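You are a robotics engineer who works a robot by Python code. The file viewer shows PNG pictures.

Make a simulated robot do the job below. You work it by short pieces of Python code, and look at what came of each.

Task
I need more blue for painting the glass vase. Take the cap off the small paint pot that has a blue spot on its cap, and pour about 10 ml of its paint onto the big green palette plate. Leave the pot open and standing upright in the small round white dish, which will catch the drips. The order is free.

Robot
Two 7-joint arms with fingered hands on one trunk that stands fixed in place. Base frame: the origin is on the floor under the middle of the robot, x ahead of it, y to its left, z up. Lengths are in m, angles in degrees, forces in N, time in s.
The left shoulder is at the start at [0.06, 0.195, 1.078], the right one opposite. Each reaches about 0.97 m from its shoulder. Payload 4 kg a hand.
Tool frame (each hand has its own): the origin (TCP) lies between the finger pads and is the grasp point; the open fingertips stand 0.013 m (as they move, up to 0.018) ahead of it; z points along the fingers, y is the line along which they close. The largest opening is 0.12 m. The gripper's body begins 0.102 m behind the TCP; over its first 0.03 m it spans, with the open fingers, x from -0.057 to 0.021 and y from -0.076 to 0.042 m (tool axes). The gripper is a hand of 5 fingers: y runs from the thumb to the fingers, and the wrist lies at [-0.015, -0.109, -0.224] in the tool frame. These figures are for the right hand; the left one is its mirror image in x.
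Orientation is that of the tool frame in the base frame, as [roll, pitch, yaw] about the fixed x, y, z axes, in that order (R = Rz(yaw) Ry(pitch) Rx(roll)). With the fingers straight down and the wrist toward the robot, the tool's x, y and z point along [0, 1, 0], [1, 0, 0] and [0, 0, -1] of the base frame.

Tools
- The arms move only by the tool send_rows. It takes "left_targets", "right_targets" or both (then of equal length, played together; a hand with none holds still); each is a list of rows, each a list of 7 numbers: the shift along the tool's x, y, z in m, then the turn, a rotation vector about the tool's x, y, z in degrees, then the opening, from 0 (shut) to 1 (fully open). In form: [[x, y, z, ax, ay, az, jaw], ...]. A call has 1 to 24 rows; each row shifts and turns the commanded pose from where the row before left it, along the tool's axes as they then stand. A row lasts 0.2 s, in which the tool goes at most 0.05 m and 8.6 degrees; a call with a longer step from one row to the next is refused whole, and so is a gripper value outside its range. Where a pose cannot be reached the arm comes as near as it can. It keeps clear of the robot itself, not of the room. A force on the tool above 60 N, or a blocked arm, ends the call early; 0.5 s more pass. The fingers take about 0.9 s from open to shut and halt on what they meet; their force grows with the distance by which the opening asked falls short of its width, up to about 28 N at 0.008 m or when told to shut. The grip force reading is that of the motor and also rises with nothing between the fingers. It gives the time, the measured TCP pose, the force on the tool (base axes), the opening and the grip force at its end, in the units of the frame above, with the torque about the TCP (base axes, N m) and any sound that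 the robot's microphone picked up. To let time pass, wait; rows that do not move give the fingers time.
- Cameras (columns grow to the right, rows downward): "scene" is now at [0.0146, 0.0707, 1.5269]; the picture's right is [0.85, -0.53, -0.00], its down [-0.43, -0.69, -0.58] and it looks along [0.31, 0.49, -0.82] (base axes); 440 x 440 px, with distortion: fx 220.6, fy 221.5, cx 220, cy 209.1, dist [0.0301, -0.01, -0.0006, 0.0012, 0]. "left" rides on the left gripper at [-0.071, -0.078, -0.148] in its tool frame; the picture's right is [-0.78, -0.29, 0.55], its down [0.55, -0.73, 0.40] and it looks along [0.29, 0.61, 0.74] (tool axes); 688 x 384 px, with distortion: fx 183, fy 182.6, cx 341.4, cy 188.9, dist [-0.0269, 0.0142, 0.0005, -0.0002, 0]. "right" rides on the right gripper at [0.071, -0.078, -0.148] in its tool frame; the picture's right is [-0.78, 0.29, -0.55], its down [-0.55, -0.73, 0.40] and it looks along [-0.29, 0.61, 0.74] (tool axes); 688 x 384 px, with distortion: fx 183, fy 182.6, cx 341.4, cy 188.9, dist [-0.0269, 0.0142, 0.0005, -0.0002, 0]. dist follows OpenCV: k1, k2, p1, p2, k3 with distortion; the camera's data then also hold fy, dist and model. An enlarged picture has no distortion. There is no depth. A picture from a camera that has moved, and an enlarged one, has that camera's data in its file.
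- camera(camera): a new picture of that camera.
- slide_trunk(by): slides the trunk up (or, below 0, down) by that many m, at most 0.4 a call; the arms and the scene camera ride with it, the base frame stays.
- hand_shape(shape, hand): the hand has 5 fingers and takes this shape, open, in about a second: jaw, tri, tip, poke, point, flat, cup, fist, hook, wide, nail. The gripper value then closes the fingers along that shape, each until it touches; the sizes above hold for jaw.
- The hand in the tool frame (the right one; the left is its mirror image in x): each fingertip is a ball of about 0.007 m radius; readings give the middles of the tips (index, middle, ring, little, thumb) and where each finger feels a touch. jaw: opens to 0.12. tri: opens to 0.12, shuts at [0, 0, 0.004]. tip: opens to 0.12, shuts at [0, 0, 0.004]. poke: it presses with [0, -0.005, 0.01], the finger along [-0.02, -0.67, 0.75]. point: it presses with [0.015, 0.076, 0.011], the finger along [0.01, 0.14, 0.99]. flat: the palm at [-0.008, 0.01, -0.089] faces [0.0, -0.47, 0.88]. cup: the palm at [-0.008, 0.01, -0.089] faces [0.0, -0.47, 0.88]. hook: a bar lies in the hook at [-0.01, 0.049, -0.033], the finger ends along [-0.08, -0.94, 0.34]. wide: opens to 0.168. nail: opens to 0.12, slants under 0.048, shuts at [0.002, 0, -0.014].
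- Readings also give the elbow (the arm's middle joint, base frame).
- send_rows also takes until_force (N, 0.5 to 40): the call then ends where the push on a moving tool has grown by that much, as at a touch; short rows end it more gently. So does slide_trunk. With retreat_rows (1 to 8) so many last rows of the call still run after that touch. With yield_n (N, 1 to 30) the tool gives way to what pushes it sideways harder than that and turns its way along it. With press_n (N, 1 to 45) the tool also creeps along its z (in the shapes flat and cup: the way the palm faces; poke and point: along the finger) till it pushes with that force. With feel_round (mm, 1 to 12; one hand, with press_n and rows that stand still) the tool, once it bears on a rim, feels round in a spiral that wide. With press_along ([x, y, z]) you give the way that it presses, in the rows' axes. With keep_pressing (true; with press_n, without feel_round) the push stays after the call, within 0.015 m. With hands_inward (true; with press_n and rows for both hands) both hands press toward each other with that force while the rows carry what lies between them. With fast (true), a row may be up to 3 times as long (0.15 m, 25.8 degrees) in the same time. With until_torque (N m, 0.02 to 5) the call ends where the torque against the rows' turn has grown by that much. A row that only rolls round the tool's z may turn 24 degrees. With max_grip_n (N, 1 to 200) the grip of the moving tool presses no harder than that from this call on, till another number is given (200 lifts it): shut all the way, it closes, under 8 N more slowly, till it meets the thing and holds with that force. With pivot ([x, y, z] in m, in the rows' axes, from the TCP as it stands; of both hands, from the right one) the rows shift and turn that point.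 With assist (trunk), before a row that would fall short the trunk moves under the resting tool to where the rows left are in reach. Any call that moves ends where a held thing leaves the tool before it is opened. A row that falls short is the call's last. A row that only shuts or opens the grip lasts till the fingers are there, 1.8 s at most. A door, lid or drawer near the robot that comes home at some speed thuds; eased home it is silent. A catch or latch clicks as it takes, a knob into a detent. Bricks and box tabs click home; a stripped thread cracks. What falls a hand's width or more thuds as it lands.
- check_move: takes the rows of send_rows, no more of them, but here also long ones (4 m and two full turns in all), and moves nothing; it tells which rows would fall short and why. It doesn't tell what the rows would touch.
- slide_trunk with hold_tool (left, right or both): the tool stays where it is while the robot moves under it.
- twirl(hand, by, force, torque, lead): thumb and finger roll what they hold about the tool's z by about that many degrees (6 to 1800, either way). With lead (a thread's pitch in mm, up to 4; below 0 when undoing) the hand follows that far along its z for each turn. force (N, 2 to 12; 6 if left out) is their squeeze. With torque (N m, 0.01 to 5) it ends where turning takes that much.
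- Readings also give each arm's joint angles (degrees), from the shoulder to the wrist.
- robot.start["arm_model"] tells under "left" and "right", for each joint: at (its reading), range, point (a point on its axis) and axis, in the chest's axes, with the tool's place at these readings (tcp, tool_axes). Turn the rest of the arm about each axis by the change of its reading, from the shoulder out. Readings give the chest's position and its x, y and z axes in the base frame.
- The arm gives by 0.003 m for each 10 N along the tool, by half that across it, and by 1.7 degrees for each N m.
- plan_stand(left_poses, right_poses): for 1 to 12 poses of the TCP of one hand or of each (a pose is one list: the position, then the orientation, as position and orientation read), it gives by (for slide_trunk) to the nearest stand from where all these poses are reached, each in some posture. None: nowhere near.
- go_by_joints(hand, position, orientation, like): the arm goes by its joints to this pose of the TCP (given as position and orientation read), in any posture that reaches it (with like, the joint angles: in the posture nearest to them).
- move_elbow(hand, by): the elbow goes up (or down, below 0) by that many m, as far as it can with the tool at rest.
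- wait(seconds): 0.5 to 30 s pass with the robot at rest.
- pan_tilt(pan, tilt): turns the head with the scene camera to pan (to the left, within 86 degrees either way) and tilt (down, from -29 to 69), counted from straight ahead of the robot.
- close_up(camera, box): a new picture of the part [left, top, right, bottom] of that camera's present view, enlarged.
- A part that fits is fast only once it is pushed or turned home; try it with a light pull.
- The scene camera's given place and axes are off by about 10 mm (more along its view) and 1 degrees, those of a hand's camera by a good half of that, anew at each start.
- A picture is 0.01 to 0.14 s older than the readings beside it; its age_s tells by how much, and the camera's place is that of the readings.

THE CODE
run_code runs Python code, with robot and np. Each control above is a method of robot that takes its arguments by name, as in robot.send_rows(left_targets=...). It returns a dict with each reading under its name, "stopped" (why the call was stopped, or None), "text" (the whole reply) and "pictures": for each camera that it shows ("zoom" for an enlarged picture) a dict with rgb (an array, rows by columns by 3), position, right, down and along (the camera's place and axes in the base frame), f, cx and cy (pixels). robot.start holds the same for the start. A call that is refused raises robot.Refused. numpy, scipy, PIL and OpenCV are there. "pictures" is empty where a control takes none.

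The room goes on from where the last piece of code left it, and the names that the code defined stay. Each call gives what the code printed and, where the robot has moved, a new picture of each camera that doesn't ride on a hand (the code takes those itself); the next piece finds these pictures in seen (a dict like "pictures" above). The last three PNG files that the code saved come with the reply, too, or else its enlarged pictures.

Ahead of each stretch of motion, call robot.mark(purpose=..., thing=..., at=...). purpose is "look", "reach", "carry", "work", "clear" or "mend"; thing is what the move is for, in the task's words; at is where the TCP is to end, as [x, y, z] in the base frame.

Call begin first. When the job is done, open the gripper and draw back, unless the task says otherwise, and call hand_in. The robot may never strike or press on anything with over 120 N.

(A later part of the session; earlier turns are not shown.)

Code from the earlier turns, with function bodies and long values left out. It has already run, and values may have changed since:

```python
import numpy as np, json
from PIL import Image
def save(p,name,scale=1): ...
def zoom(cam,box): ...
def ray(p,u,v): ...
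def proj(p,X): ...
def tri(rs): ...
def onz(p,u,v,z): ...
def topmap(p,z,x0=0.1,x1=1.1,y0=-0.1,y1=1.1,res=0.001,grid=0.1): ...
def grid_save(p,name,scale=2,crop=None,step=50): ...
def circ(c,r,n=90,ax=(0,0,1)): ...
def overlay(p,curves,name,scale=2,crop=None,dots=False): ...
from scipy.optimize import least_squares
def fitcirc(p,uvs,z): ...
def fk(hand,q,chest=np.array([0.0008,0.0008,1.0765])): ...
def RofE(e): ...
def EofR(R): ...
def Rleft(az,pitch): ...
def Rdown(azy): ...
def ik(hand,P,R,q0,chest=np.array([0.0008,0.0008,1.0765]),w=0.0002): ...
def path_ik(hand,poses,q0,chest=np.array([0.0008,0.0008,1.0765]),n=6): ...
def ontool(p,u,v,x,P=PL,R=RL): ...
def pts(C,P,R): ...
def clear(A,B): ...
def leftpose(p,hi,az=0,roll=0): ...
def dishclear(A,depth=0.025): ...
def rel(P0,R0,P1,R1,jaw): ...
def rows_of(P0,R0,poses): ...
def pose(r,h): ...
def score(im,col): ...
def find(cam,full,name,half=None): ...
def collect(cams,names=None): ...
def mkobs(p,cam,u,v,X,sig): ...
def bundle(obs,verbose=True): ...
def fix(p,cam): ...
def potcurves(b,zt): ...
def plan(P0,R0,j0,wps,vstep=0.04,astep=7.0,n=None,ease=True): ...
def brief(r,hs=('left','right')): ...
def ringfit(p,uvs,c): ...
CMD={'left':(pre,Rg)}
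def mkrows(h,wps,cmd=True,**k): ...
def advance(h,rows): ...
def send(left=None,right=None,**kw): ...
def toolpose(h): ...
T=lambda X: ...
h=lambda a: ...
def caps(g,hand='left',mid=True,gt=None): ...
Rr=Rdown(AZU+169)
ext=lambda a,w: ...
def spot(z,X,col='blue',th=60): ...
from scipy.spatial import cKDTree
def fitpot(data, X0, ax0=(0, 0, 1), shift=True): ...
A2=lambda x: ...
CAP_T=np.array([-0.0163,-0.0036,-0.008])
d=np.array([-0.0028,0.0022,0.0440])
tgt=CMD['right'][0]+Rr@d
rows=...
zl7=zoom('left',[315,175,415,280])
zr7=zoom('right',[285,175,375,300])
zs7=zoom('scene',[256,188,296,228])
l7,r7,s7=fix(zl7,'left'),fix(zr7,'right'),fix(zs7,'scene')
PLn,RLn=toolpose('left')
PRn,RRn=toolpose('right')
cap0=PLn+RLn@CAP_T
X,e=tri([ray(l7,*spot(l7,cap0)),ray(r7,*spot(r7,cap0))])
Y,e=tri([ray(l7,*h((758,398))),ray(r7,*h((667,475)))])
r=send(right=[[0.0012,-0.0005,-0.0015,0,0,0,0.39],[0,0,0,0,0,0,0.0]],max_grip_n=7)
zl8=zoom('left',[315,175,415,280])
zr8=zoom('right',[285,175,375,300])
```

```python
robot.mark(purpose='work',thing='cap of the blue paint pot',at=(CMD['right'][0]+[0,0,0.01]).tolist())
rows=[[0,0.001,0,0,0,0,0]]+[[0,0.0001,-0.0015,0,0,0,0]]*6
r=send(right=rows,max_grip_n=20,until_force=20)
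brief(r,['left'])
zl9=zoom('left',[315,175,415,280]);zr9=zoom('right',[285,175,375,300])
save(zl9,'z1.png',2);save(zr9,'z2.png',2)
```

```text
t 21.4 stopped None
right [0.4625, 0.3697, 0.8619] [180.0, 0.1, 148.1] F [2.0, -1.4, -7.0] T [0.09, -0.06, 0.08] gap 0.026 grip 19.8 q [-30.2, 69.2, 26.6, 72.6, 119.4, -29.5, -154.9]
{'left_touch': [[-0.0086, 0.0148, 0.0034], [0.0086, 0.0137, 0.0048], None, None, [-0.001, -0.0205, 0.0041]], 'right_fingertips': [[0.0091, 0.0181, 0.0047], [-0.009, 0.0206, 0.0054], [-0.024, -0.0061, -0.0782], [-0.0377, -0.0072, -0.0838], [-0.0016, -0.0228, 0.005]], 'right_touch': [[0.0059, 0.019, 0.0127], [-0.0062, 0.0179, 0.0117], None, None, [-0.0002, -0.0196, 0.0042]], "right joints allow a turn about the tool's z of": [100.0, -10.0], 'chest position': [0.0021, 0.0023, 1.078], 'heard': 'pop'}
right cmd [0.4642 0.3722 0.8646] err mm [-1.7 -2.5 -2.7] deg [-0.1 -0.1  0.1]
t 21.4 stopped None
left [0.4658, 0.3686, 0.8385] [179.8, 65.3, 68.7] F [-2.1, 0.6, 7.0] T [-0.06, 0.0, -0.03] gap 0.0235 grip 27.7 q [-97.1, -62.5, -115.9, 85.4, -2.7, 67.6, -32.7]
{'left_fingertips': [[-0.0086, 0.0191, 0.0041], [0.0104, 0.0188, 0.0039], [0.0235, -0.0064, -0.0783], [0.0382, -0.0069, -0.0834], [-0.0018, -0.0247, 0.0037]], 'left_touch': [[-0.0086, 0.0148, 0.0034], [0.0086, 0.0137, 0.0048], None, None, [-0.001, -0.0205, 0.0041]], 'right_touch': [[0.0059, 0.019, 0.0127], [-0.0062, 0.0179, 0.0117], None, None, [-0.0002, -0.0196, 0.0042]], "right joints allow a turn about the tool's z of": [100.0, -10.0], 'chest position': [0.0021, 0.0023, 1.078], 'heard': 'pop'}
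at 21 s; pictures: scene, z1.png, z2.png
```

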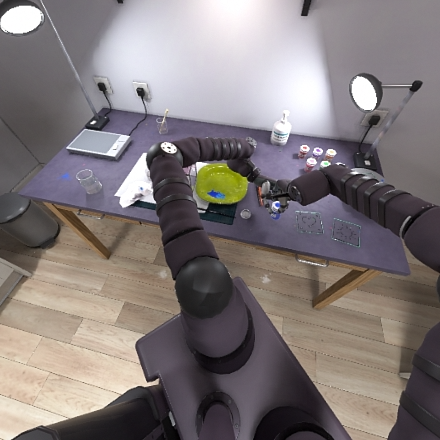

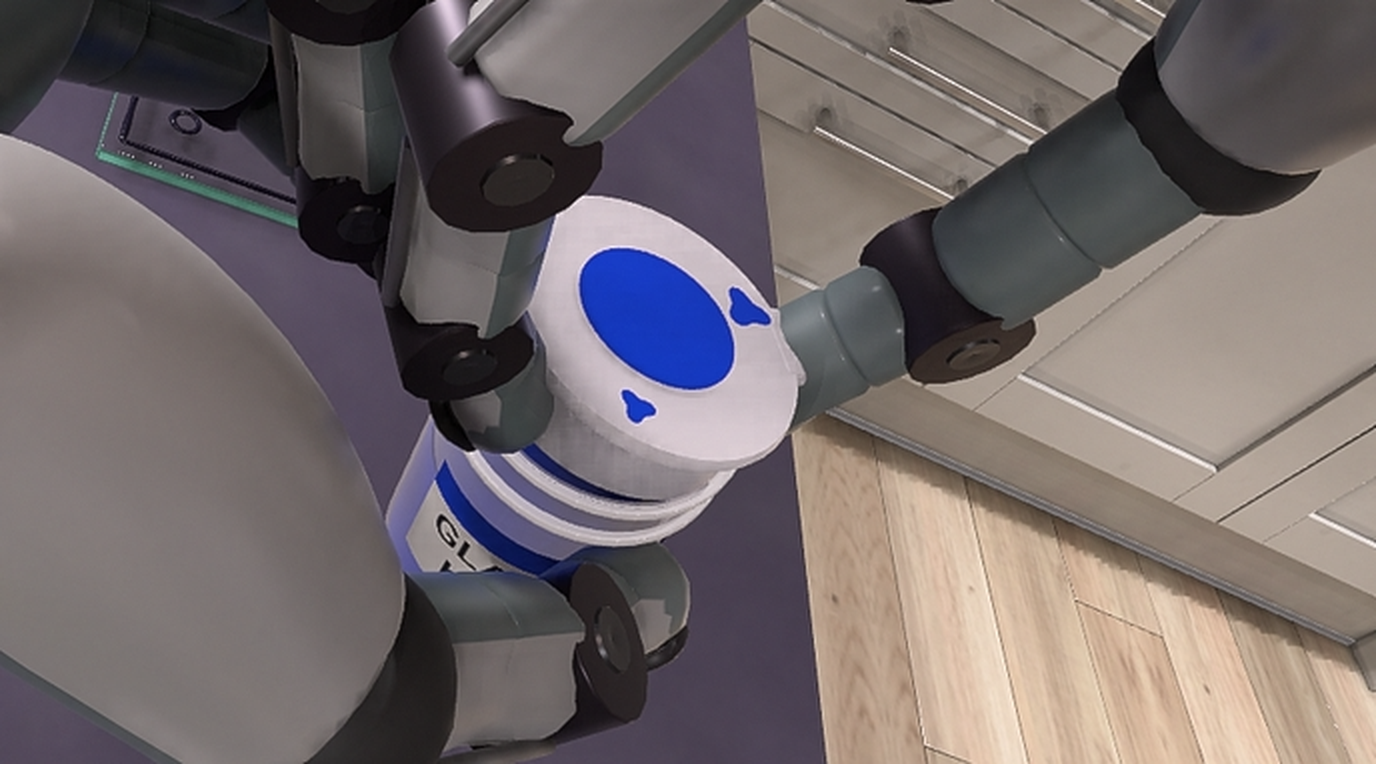

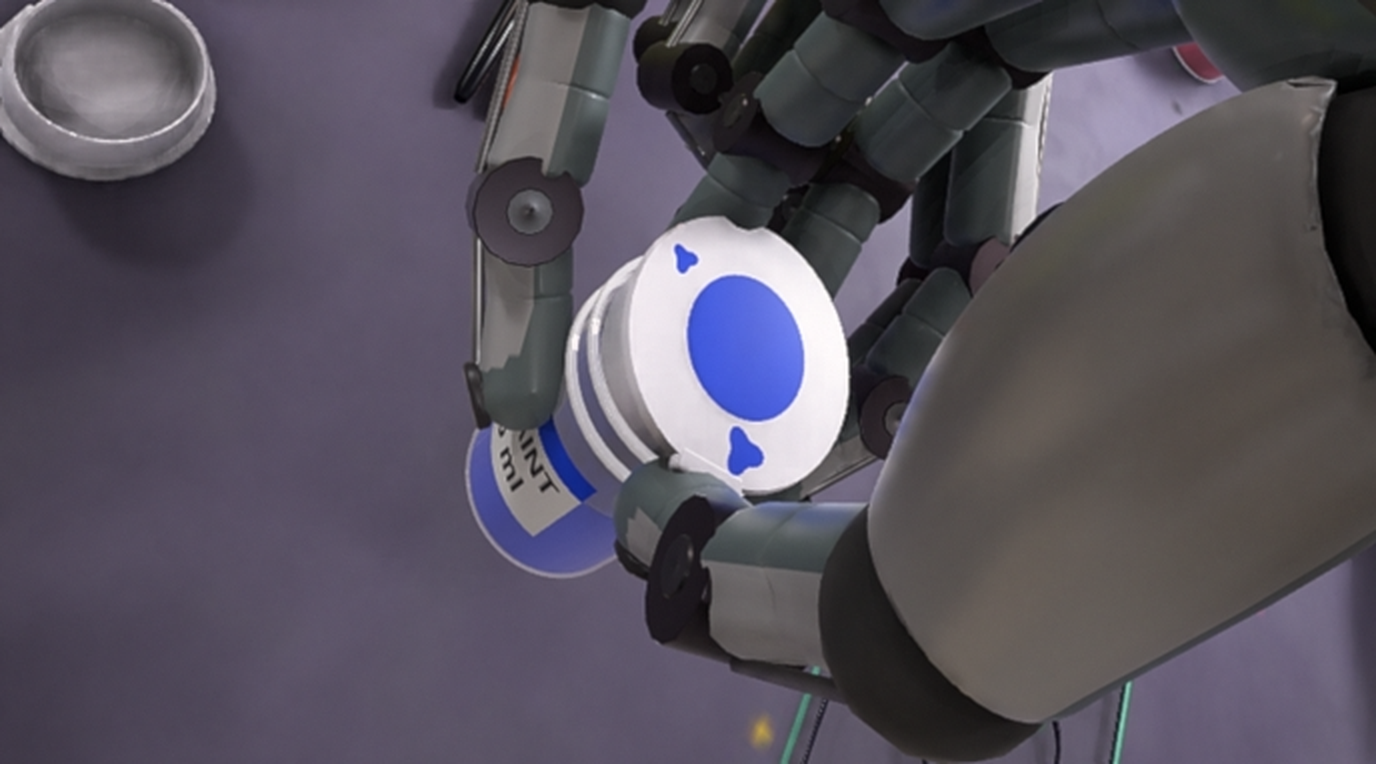

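```python
robot.mark(purpose='work',thing='cap of the blue paint pot',at=(CMD['right'][0]+[0,0,0.022]).tolist())
rows=[[0,0,-0.0015,0,0,0,0]]*4+[[0,0,-0.003,0,0,0,0],[0,0,-0.005,0,0,0,0],[0,0,-0.005,0,0,0,0],[0,0,-0.003,0,0,0,0]]
r=send(right=rows,max_grip_n=12,until_force=12)
brief(r,['left'])
zl9=zoom('left',[315,175,415,280]);zr9=zoom('right',[285,175,375,300]);zs9=zoom('scene',[256,188,296,228])
save(zl9,'z1.png',2);save(zr9,'z2.png',2);save(zs9,'z3.png',2)
```

```text
t 23.5 stopped None
right [0.4635, 0.371, 0.8872] [179.8, -0.1, 148.1] F [-0.7, 0.0, -0.3] T [0.01, 0.0, 0.0] gap 0.0238 grip 9.0 q [-30.6, 67.1, 26.8, 72.5, 122.6, -31.2, -157.4]
{'left_touch': [[-0.0089, 0.0145, 0.0024], [0.01, 0.0148, 0.0051], None, None, [0.0011, -0.0213, 0.0029]], 'right_fingertips': [[0.009, 0.0167, 0.0051], [-0.0091, 0.0182, 0.0052], [-0.024, -0.0061, -0.0782], [-0.0377, -0.0072, -0.0838], [0.001, -0.0234, 0.0044]], 'right_touch': [[0.0084, 0.0148, 0.0052], [-0.0054, 0.0135, 0.0041], None, None, [0.0013, -0.0197, 0.0011]], "right joints allow a turn about the tool's z of": [100.0, -10.0], 'chest position': [0.0021, 0.0023, 1.0783]}
right cmd [0.4642 0.3722 0.8866] err mm [-0.7 -1.2  0.6] deg [ 0.2 -0.   0.1]
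t 23.5 stopped None
left [0.4644, 0.3692, 0.8372] [180.0, 65.0, 69.0] F [-0.7, -0.5, -0.8] T [0.01, 0.01, -0.02] gap 0.0236 grip 27.8 q [-97.1, -62.6, -116.1, 85.4, -3.0, 67.3, -32.9]
{'left_fingertips': [[-0.0082, 0.018, 0.0039], [0.0104, 0.0188, 0.0039], [0.0235, -0.0064, -0.0783], [0.0382, -0.0069, -0.0834], [0.0015, -0.0249, 0.0038]], 'left_touch': [[-0.0089, 0.0145, 0.0024], [0.01, 0.0148, 0.0051], None, None, [0.0011, -0.0213, 0.0029]], 'right_touch': [[0.0084, 0.0148, 0.0052], [-0.0054, 0.0135, 0.0041], None, None, [0.0013, -0.0197, 0.0011]], "right joints allow a turn about the tool's z of": [100.0, -10.0], 'chest position': [0.0021, 0.0023, 1.0783]}
at 23 s; pictures: scene, z1.png, z2.png, z3.png
```

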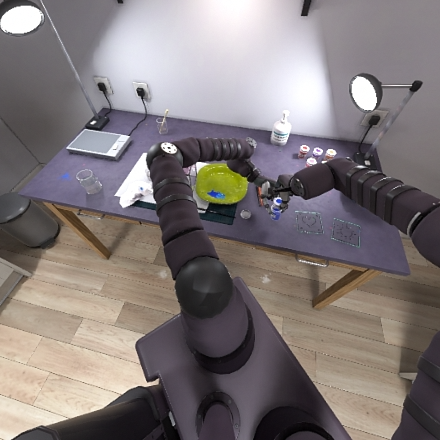

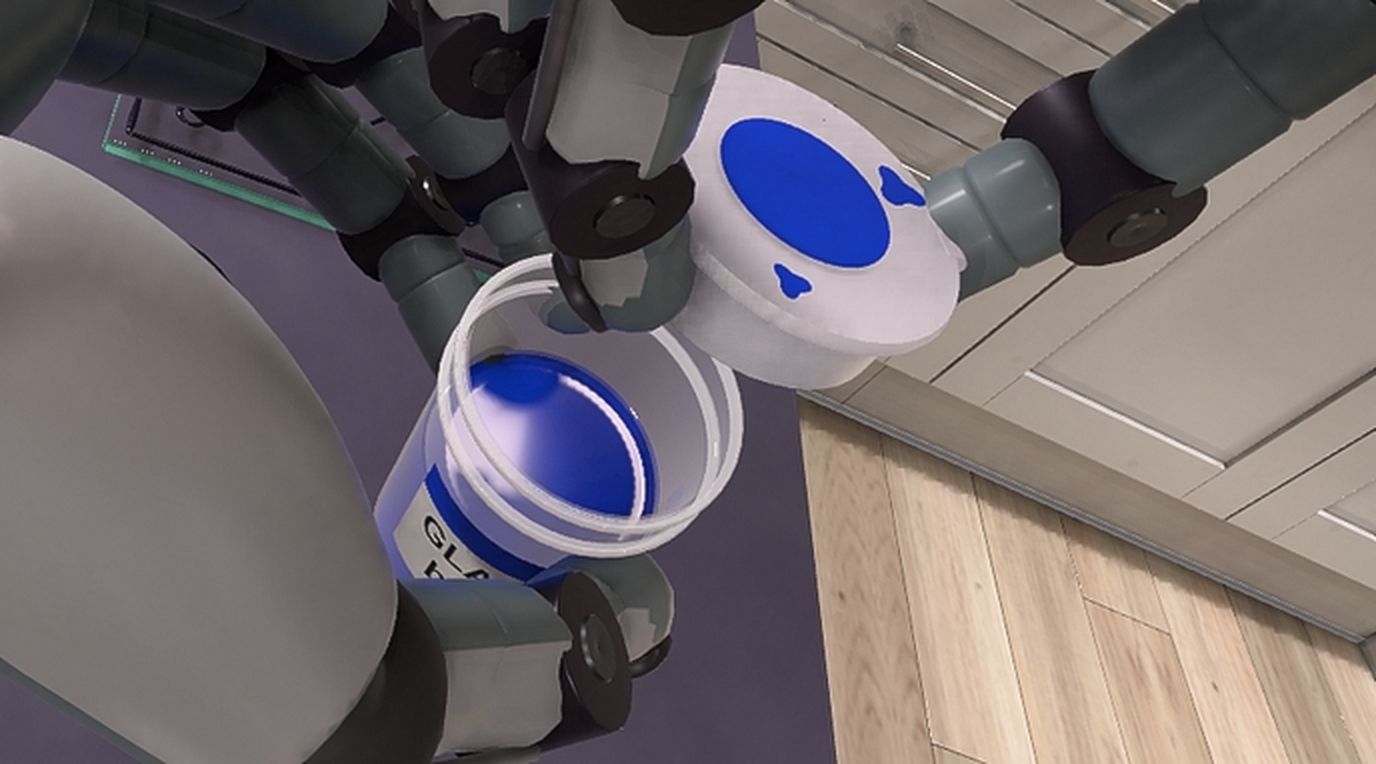

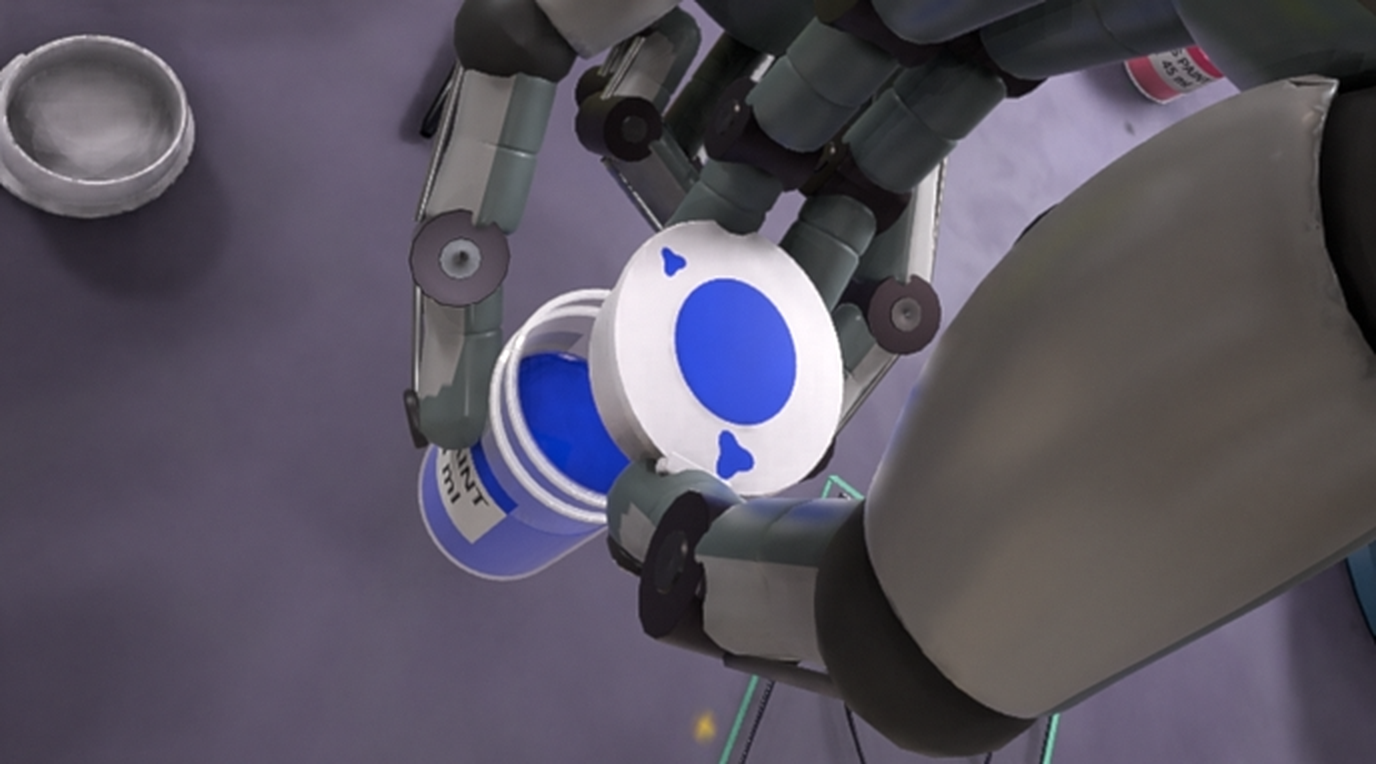

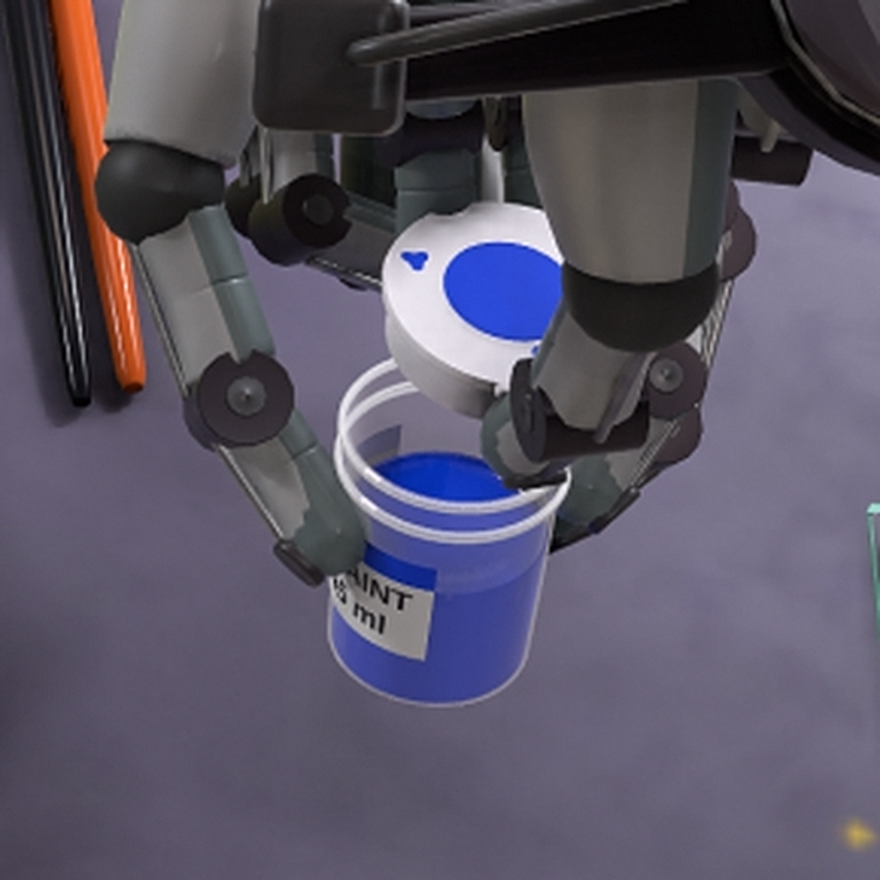

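```python
zo=zoom('left',[317,208,383,260]);save(zo,'z1.png',2)
zo2=zoom('scene',[268,201,286,222]);save(zo2,'z2.png',2)
zo3=zoom('right',[290,220,330,272]);save(zo3,'z3.png',2)
PLo,RLo=toolpose('left');print(PLo,EofR(RLo));print({k:v for k,v in zo.items() if k!='rgb'})
```

```text
[0.4639 0.3665 0.8361] [-179.685    64.8798   69.3655]
{'position': array([0.4287, 0.4928, 0.9634]), 'right': array([-0.5683, -0.6689,  0.479 ]), 'down': array([-0.7324,  0.146 , -0.665 ]), 'along': array([ 0.3749, -0.7288, -0.5729]), 'f': 1334.4, 'cx': 280.9, 'cy': -139.9, 'age_s': 0.139}
at 23 s; pictures: z1.png, z2.png, z3.png
```

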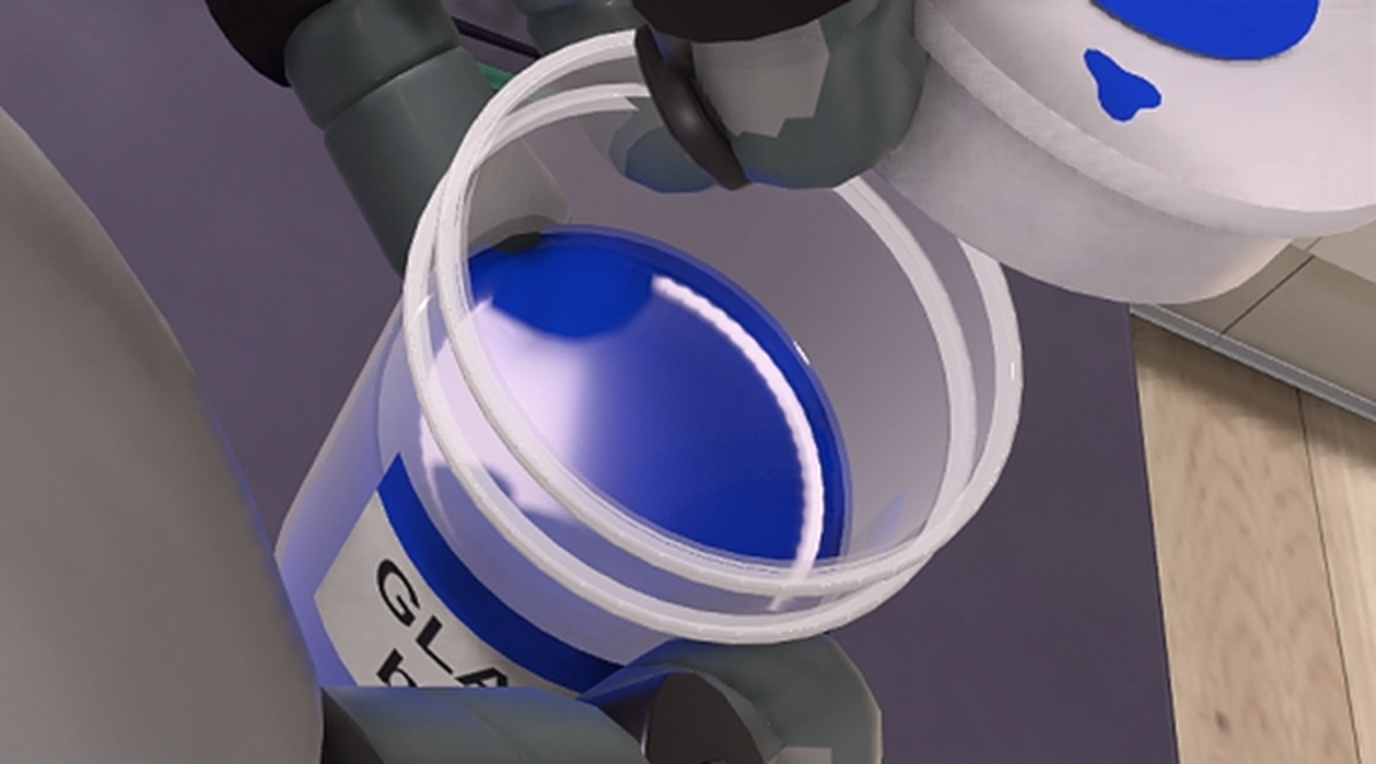

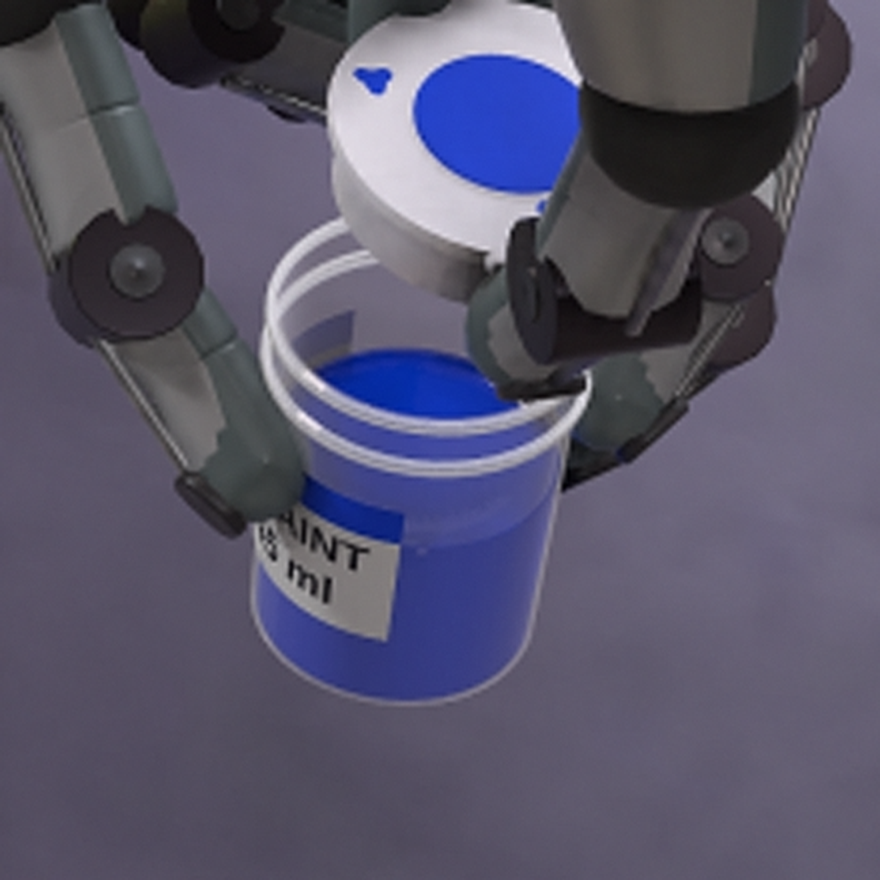

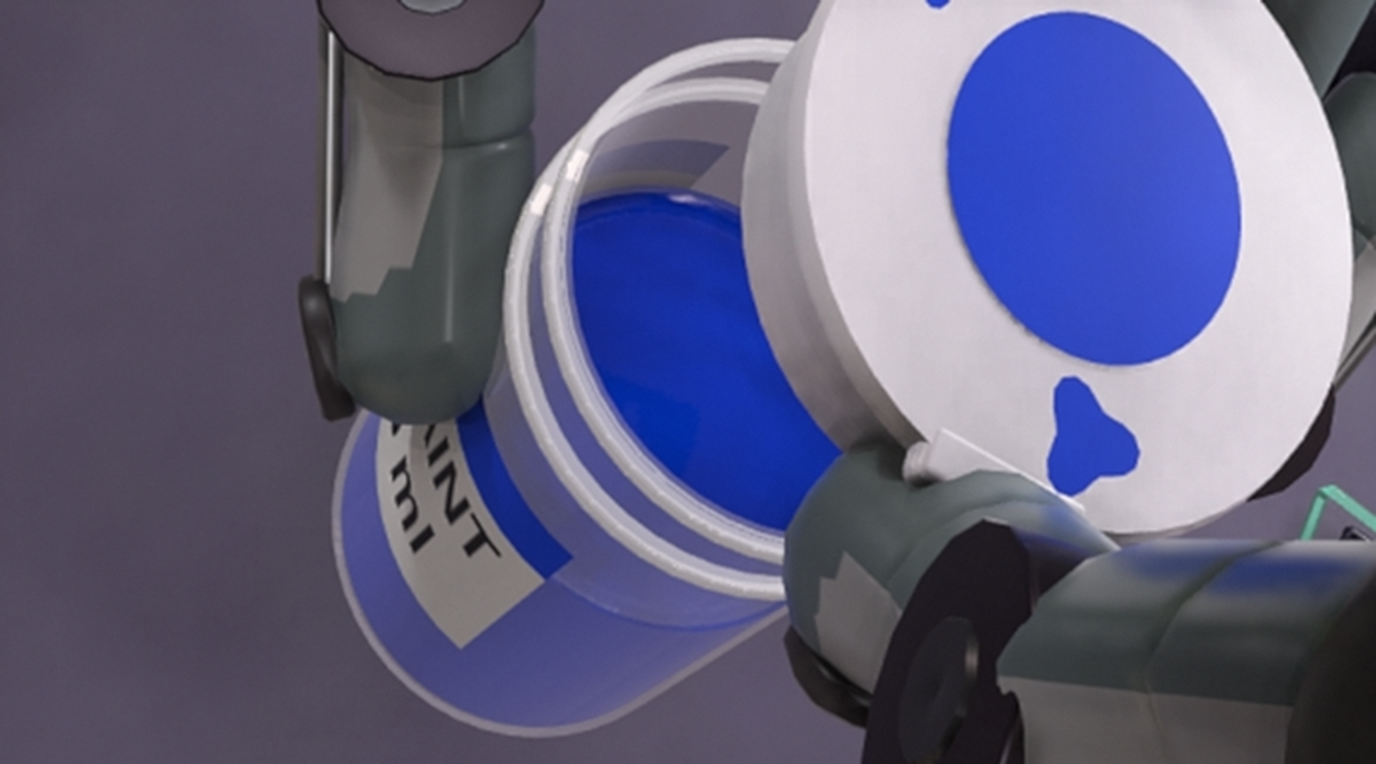

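```python
def fitpot2(data,X0,ax0,par0,fixed=(),sh_sd=0.0006,verbose=True):
    keys=list({id(d[0]):0 for d in data});names=[k for k in par0 if k not in fixed]
    ax0=np.array(ax0,float);e1=np.cross(ax0,[0.3,1,0.01]);e1/=np.linalg.norm(e1);e2=np.cross(ax0,e1);n=len(names)
    def un(q):
        ax=ax0+q[3]*e1+q[4]*e2;par=dict(par0);par.update(zip(names,q[5:5+n]));return q[:3],ax/np.linalg.norm(ax),par
    def f(q):
        X,ax,par=un(q);res=[];sh=q[5+n:]
        for p,uv,kind in data:
            k=keys.index(id(p));sc=p['f']/((X-p['position'])@p['along'])
            cur=proj(p,curve(X,ax,par,kind,1440))+sh[2*k:2*k+2]*sc
            d,i=cKDTree(cur).query(uv);t=cur[np.minimum(i+1,1439)]-cur[np.maximum(i-1,0)];t/=np.linalg.norm(t,axis=1)[:,None]
            w=uv-cur[i];res+=list((w[:,0]*t[:,1]-w[:,1]*t[:,0])/sc/0.0002)
        return np.r_[res,sh/sh_sd]
    q0=np.r_[X0,0,0,[par0[k] for k in names],np.zeros(2*len(keys))]
    s=least_squares(f,q0,x_scale=np.r_[[0.001]*3,0.02,0.02,[0.001]*(n+2*len(keys))],loss='soft_l1')
    X,ax,par=un(s.x)
    if verbose: print('X',X,'ax',ax,{k:round(float(v)*1000,2) for k,v in par.items()},'rms',np.sqrt((s.fun**2).mean()).round(2),'shift',s.x[5+n:]*1000)
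    return X,ax,par
def curve(X,ax,par,kind,n=120):
    if kind=='lip': return circ(X,par['rl'],n,ax)
    if kind=='bead': return circ(X-ax*par['db'],par['rb'],n,ax)
    if kind=='bot': return circ(X-ax*par['H'],par['r0'],n,ax)
    if kind=='liq':
        c=X-ax*par['dl'];C=circ(c,par['ri'],n,ax);return C-np.outer((C[:,2]-c[2])/ax[2],ax)
lo,so,ro=fix(zo,'left'),fix(zo2,'scene'),fix(zo3,'right')
data=[(lo,A2([(625,43),(560,58),(505,100),(466,165),(449,240),(455,315),(490,400),(560,485),(650,550),(750,582),(830,584),(890,568),(965,500),(1003,420),(1008,350),(990,280)]),'lip'),
(lo,A2([(630,97),(560,107),(420,260),(416,330),(440,410),(490,495),(560,565),(650,612),(740,628),(820,615),(955,470),(962,400),(945,310),(905,240),(860,190)]),'bead'),
(lo,A2([(570,226),(630,231),(700,260),(770,315),(820,380),(848,450),(852,510),(378,420),(382,370),(384,465)]),'liq'),
(so,A2([(335,224),(295,250),(273,290),(275,335),(305,380),(360,412),(430,429),(500,426),(560,407)]),'lip'),
(so,A2([(268,365),(290,405),(340,445),(400,466),(460,469),(520,455),(565,425),(588,385),(365,259),(320,274)]),'bead'),
(so,A2([(254,600),(268,640),(305,675),(360,697),(420,702),(475,690),(515,660),(530,630)]),'bot'),
(so,A2([(320,370),(355,354),(400,348),(445,354),(470,362),(410,544),(450,546),(500,537),(535,515)]),'liq'),
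(ro,A2([(785,50),(720,52),(655,78),(600,128),(562,200),(553,270),(570,350),(615,440),(680,510),(740,542),(775,550)]),'lip'),
(ro,A2([(755,92),(690,92),(630,110),(530,215),(515,290),(530,380),(575,470),(640,540),(710,578),(770,587)]),'bead'),
(ro,A2([(352,440),(337,500),(347,570),(385,650),(450,712),(530,733),(600,720)]),'bot'),
(ro,A2([(585,203),(630,191),(680,189),(735,205),(560,582),(610,612),(670,627),(730,627)]),'liq')]
par0=dict(rl=0.0185,db=0.006,rb=0.0185,H=0.05,r0=0.0175,dl=0.021,ri=0.017)
Xo,axo,par=fitpot2(data,PLo+RLo@CAP_T-[0,0,0.003],[0,0.03,1],par0)
RIM_T=RLo.T@(Xo-PLo);AX_T=RLo.T@axo;print(RIM_T,AX_T,np.degrees(np.arctan2(-AX_T[2],-AX_T[0])))
cur=[curve(Xo,axo,par,k) for k in('lip','bead','bot','liq')]
overlay(lo,cur,'z1.png');overlay(so,cur,'z2.png');overlay(ro,cur,'z3.png');
```

```text
X [0.4614 0.3721 0.8511] ax [0.0273 0.1928 0.9809] {'rl': 19.01, 'db': 6.7, 'rb': 18.94, 'H': 49.77, 'r0': 17.27, 'dl': 21.45, 'ri': 16.3} rms 3.11 shift [ 0.5166 -0.4455 -0.3794  0.5274  0.4578 -1.2615]
[-0.0118 -0.0044 -0.0103] [-0.8074 -0.0456 -0.5882] 36.07579912699519
at 23 s; pictures: z1.png, z2.png, z3.png
```

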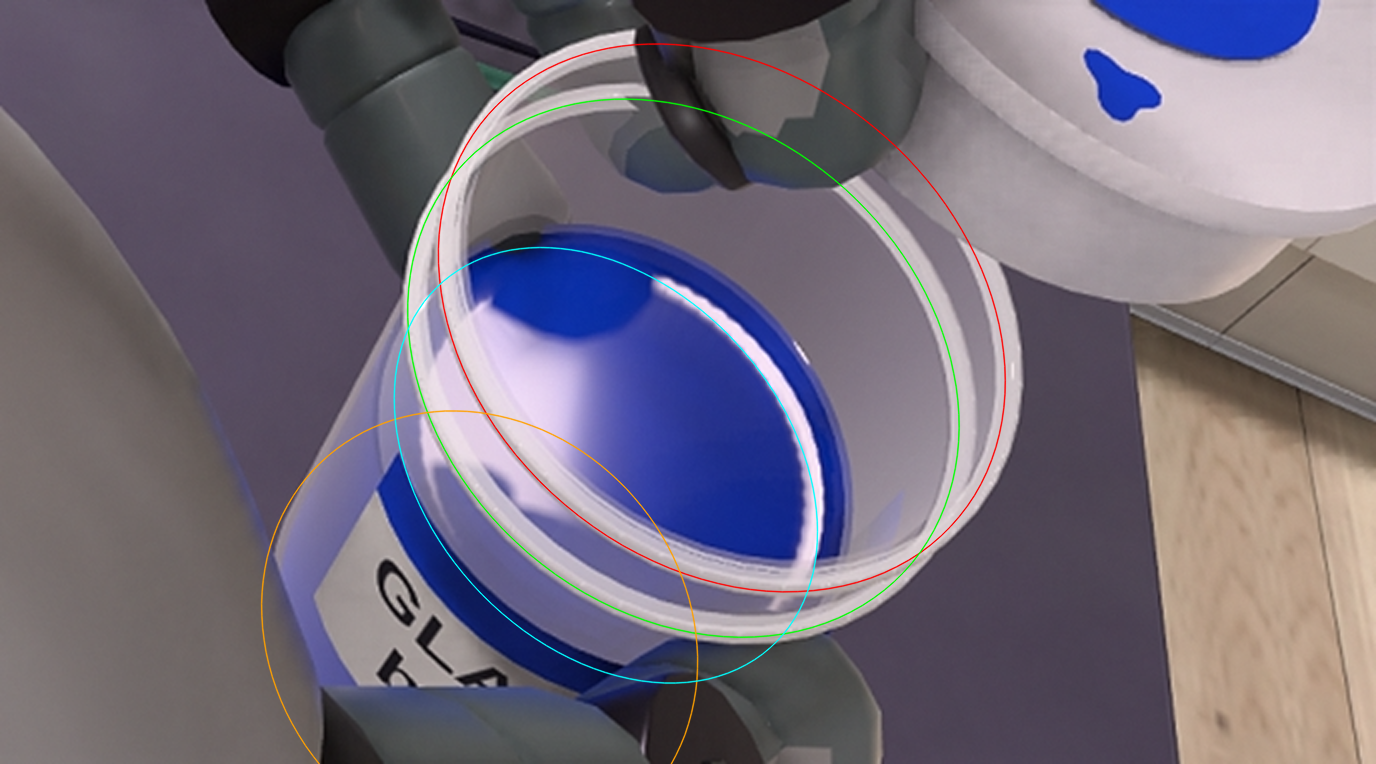

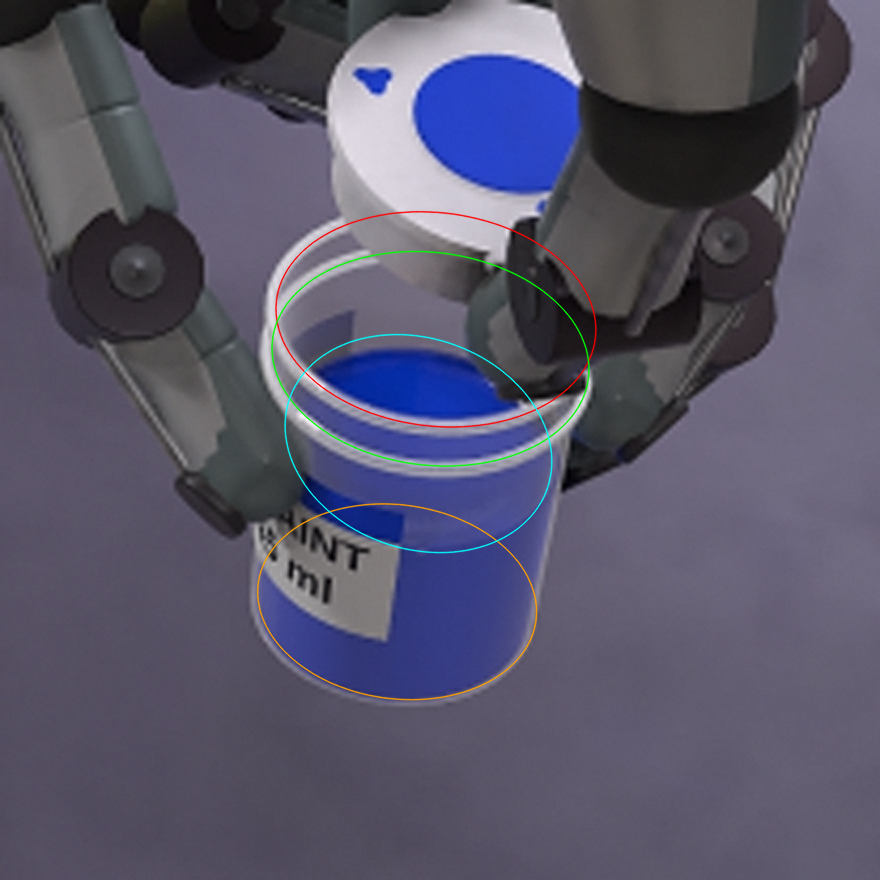

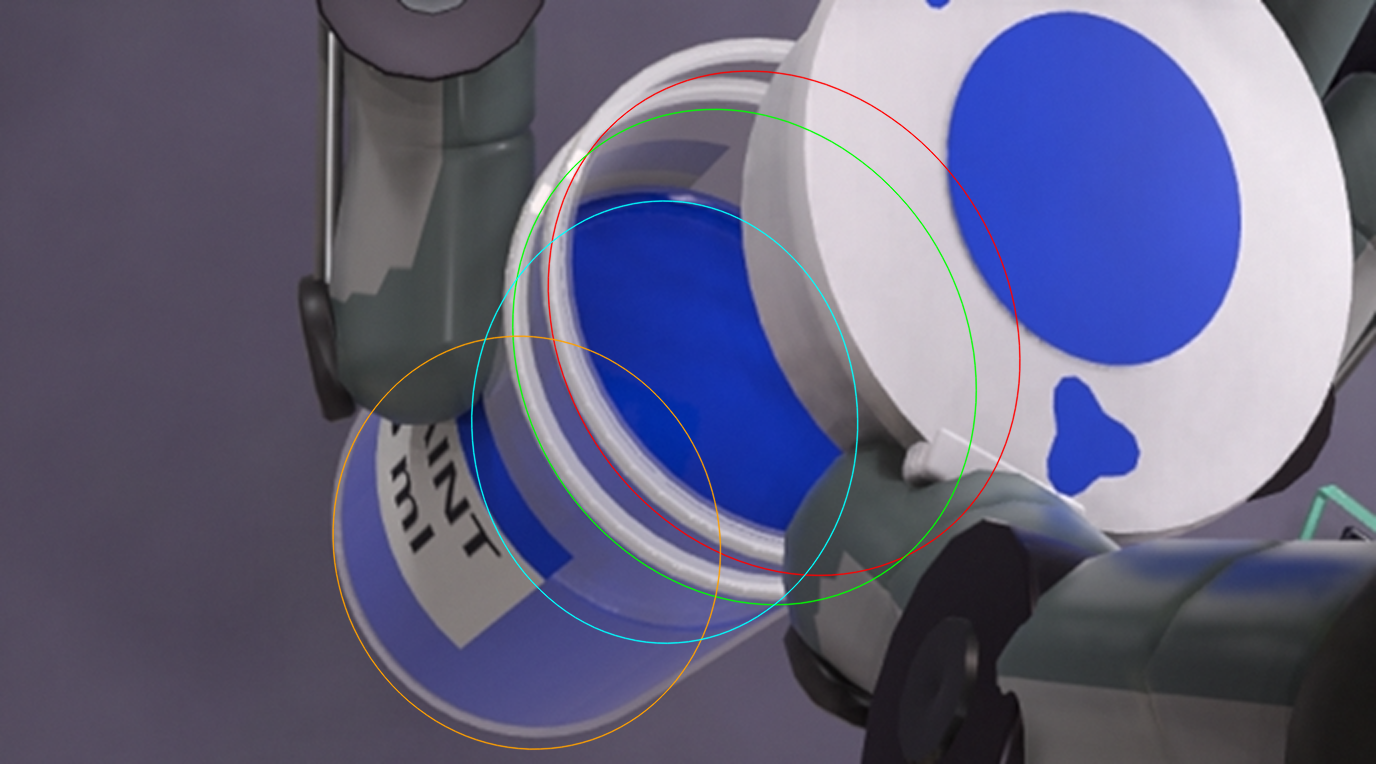

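```python
def curve(X,ax,par,kind,n=120):
    if kind=='lip': return circ(X,par['rl'],n,ax)
    if kind=='bead': return circ(X-ax*par['db'],par['rb'],n,ax)
    if kind=='bot': return circ(X-ax*par['H'],par['r0'],n,ax)
    if kind=='liq':
        nn=np.array([par.get('nx',0)*20,par.get('ny',0)*20,1.]);c=X-ax*par['dl'];C=circ(c,par['ri'],n,ax);return C-np.outer(((C-c)@nn)/(ax@nn),ax)
Xo,axo,par=fitpot2([d for d in data if d[2]!='liq'],Xo,axo,par0,fixed=('dl','ri'),sh_sd=0.001)
p1=dict(par);p1.update(nx=0,ny=0)
Xo,axo,par=fitpot2(data,Xo,axo,p1,sh_sd=0.001)
RIM_T=RLo.T@(Xo-PLo);AX_T=RLo.T@axo;print(RIM_T,AX_T,np.degrees(np.arctan2(-AX_T[2],-AX_T[0])))
cur=[curve(Xo,axo,par,k) for k in('lip','bead','bot','liq')]
overlay(lo,cur,'z1.png');overlay(so,cur,'z2.png');overlay(ro,cur,'z3.png');
```

```text
X [0.462  0.3706 0.8504] ax [0.0297 0.195  0.9804] {'rl': 19.14, 'db': 6.76, 'rb': 19.04, 'H': 49.87, 'r0': 17.31, 'dl': 21.0, 'ri': 17.0} rms 1.08 shift [ 0.2475  0.2332 -1.6324 -0.7981  0.194  -2.9336]
X [0.4621 0.3705 0.85  ] ax [0.0318 0.1977 0.9798] {'rl': 19.19, 'db': 6.78, 'rb': 19.08, 'H': 49.81, 'r0': 17.3, 'dl': 21.77, 'ri': 17.42, 'nx': 1.48, 'ny': 9.79} rms 1.03 shift [ 0.495   0.1439 -1.7243 -1.0913  0.2495 -3.1175]
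[-0.0112 -0.0031 -0.0087] [-0.8038 -0.0432 -0.5934] 36.43528166438015
at 23 s; pictures: z1.png, z2.png, z3.png
```

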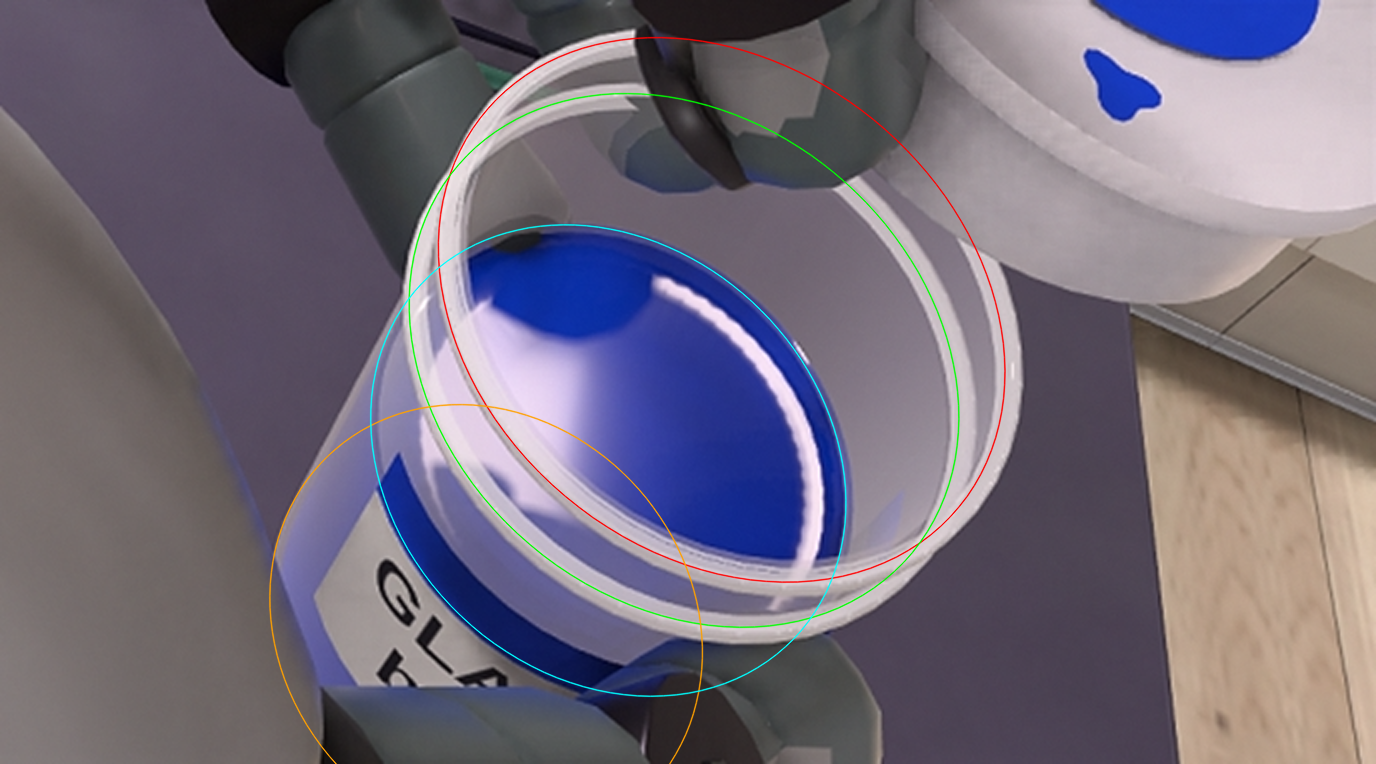

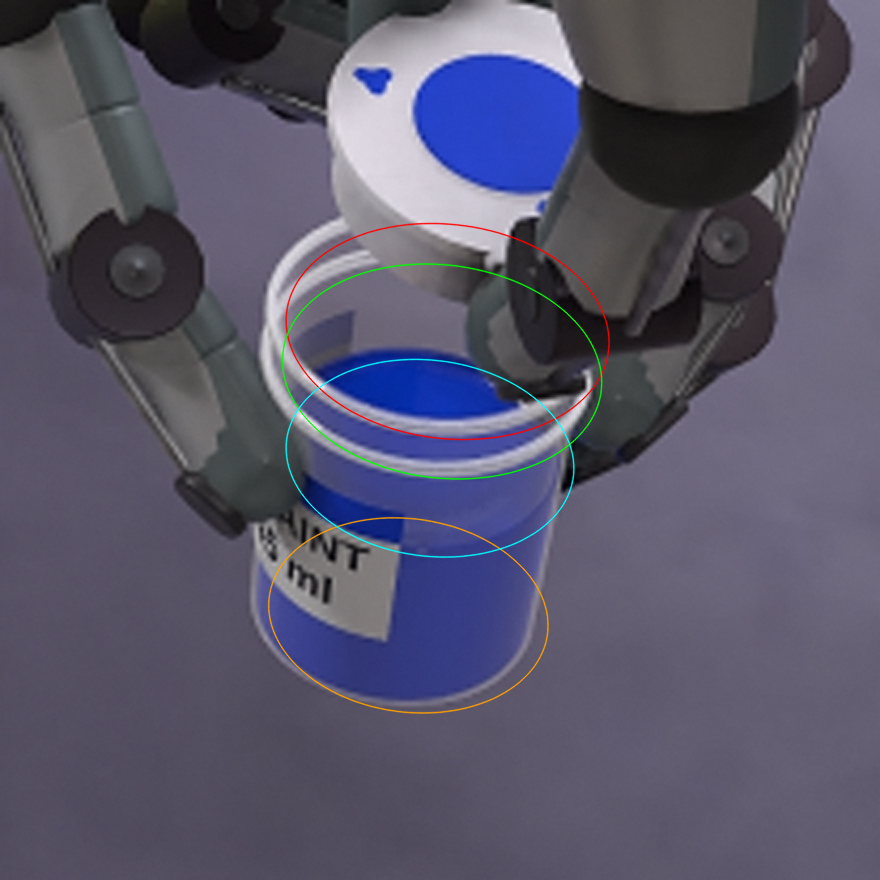

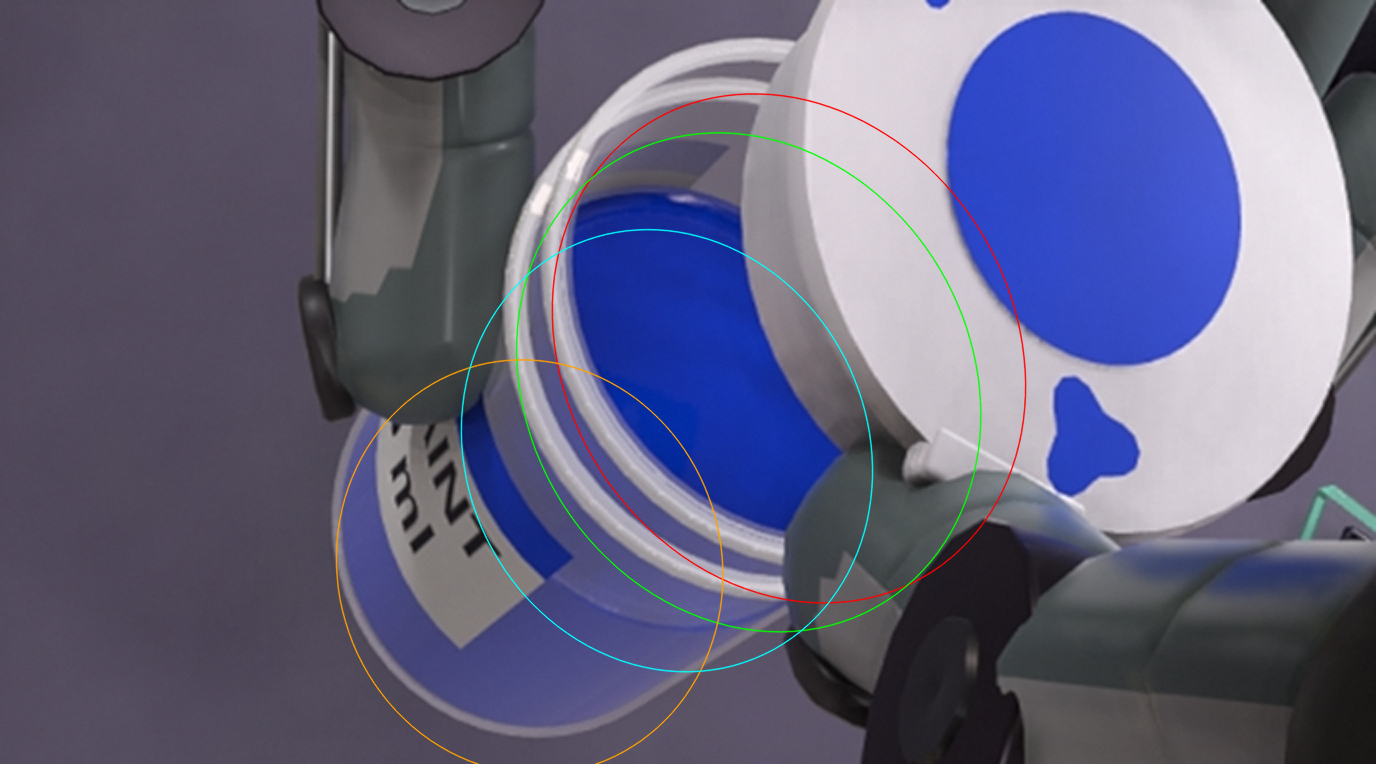

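```python
def vol(th,R=1.72,H=4.95):
    x=np.linspace(-R,R,2001);hh=np.clip(H-(R-x)*np.tan(np.radians(th)),0,None)
    return np.trapezoid(hh*2*np.sqrt(R*R-x*x),x)
V0=np.pi*1.72**2*(4.95-2.2);print('V0',V0,[(t,round(V0-vol(t),1)) for t in range(50,74,2)])
zpl=zoom('scene',[150,135,260,225]);zpr=zoom('right',[100,10,310,170])
sp_=fix(zpl,'scene');rp_=fix(zpr,'right')
Image.fromarray(np.hstack([topmap(sp_,0.765,0.1,0.6,0.45,0.95,0.0007,0.05),topmap(rp_,0.765,0.1,0.6,0.45,0.95,0.0007,0.05)])).save('z1.png')
save(zpl,'z2.png',2);save(zpr,'z3.png',2)
```

```text
V0 25.55874119254512 [(50, np.float64(-1.4)), (52, np.float64(0.0)), (54, np.float64(1.6)), (56, np.float64(3.2)), (58, np.float64(5.0)), (60, np.float64(6.8)), (62, np.float64(8.6)), (64, np.float64(10.3)), (66, np.float64(12.0)), (68, np.float64(13.6)), (70, np.float64(15.2)), (72, np.float64(16.6))]
at 23 s; pictures: z1.png, z2.png, z3.png
```

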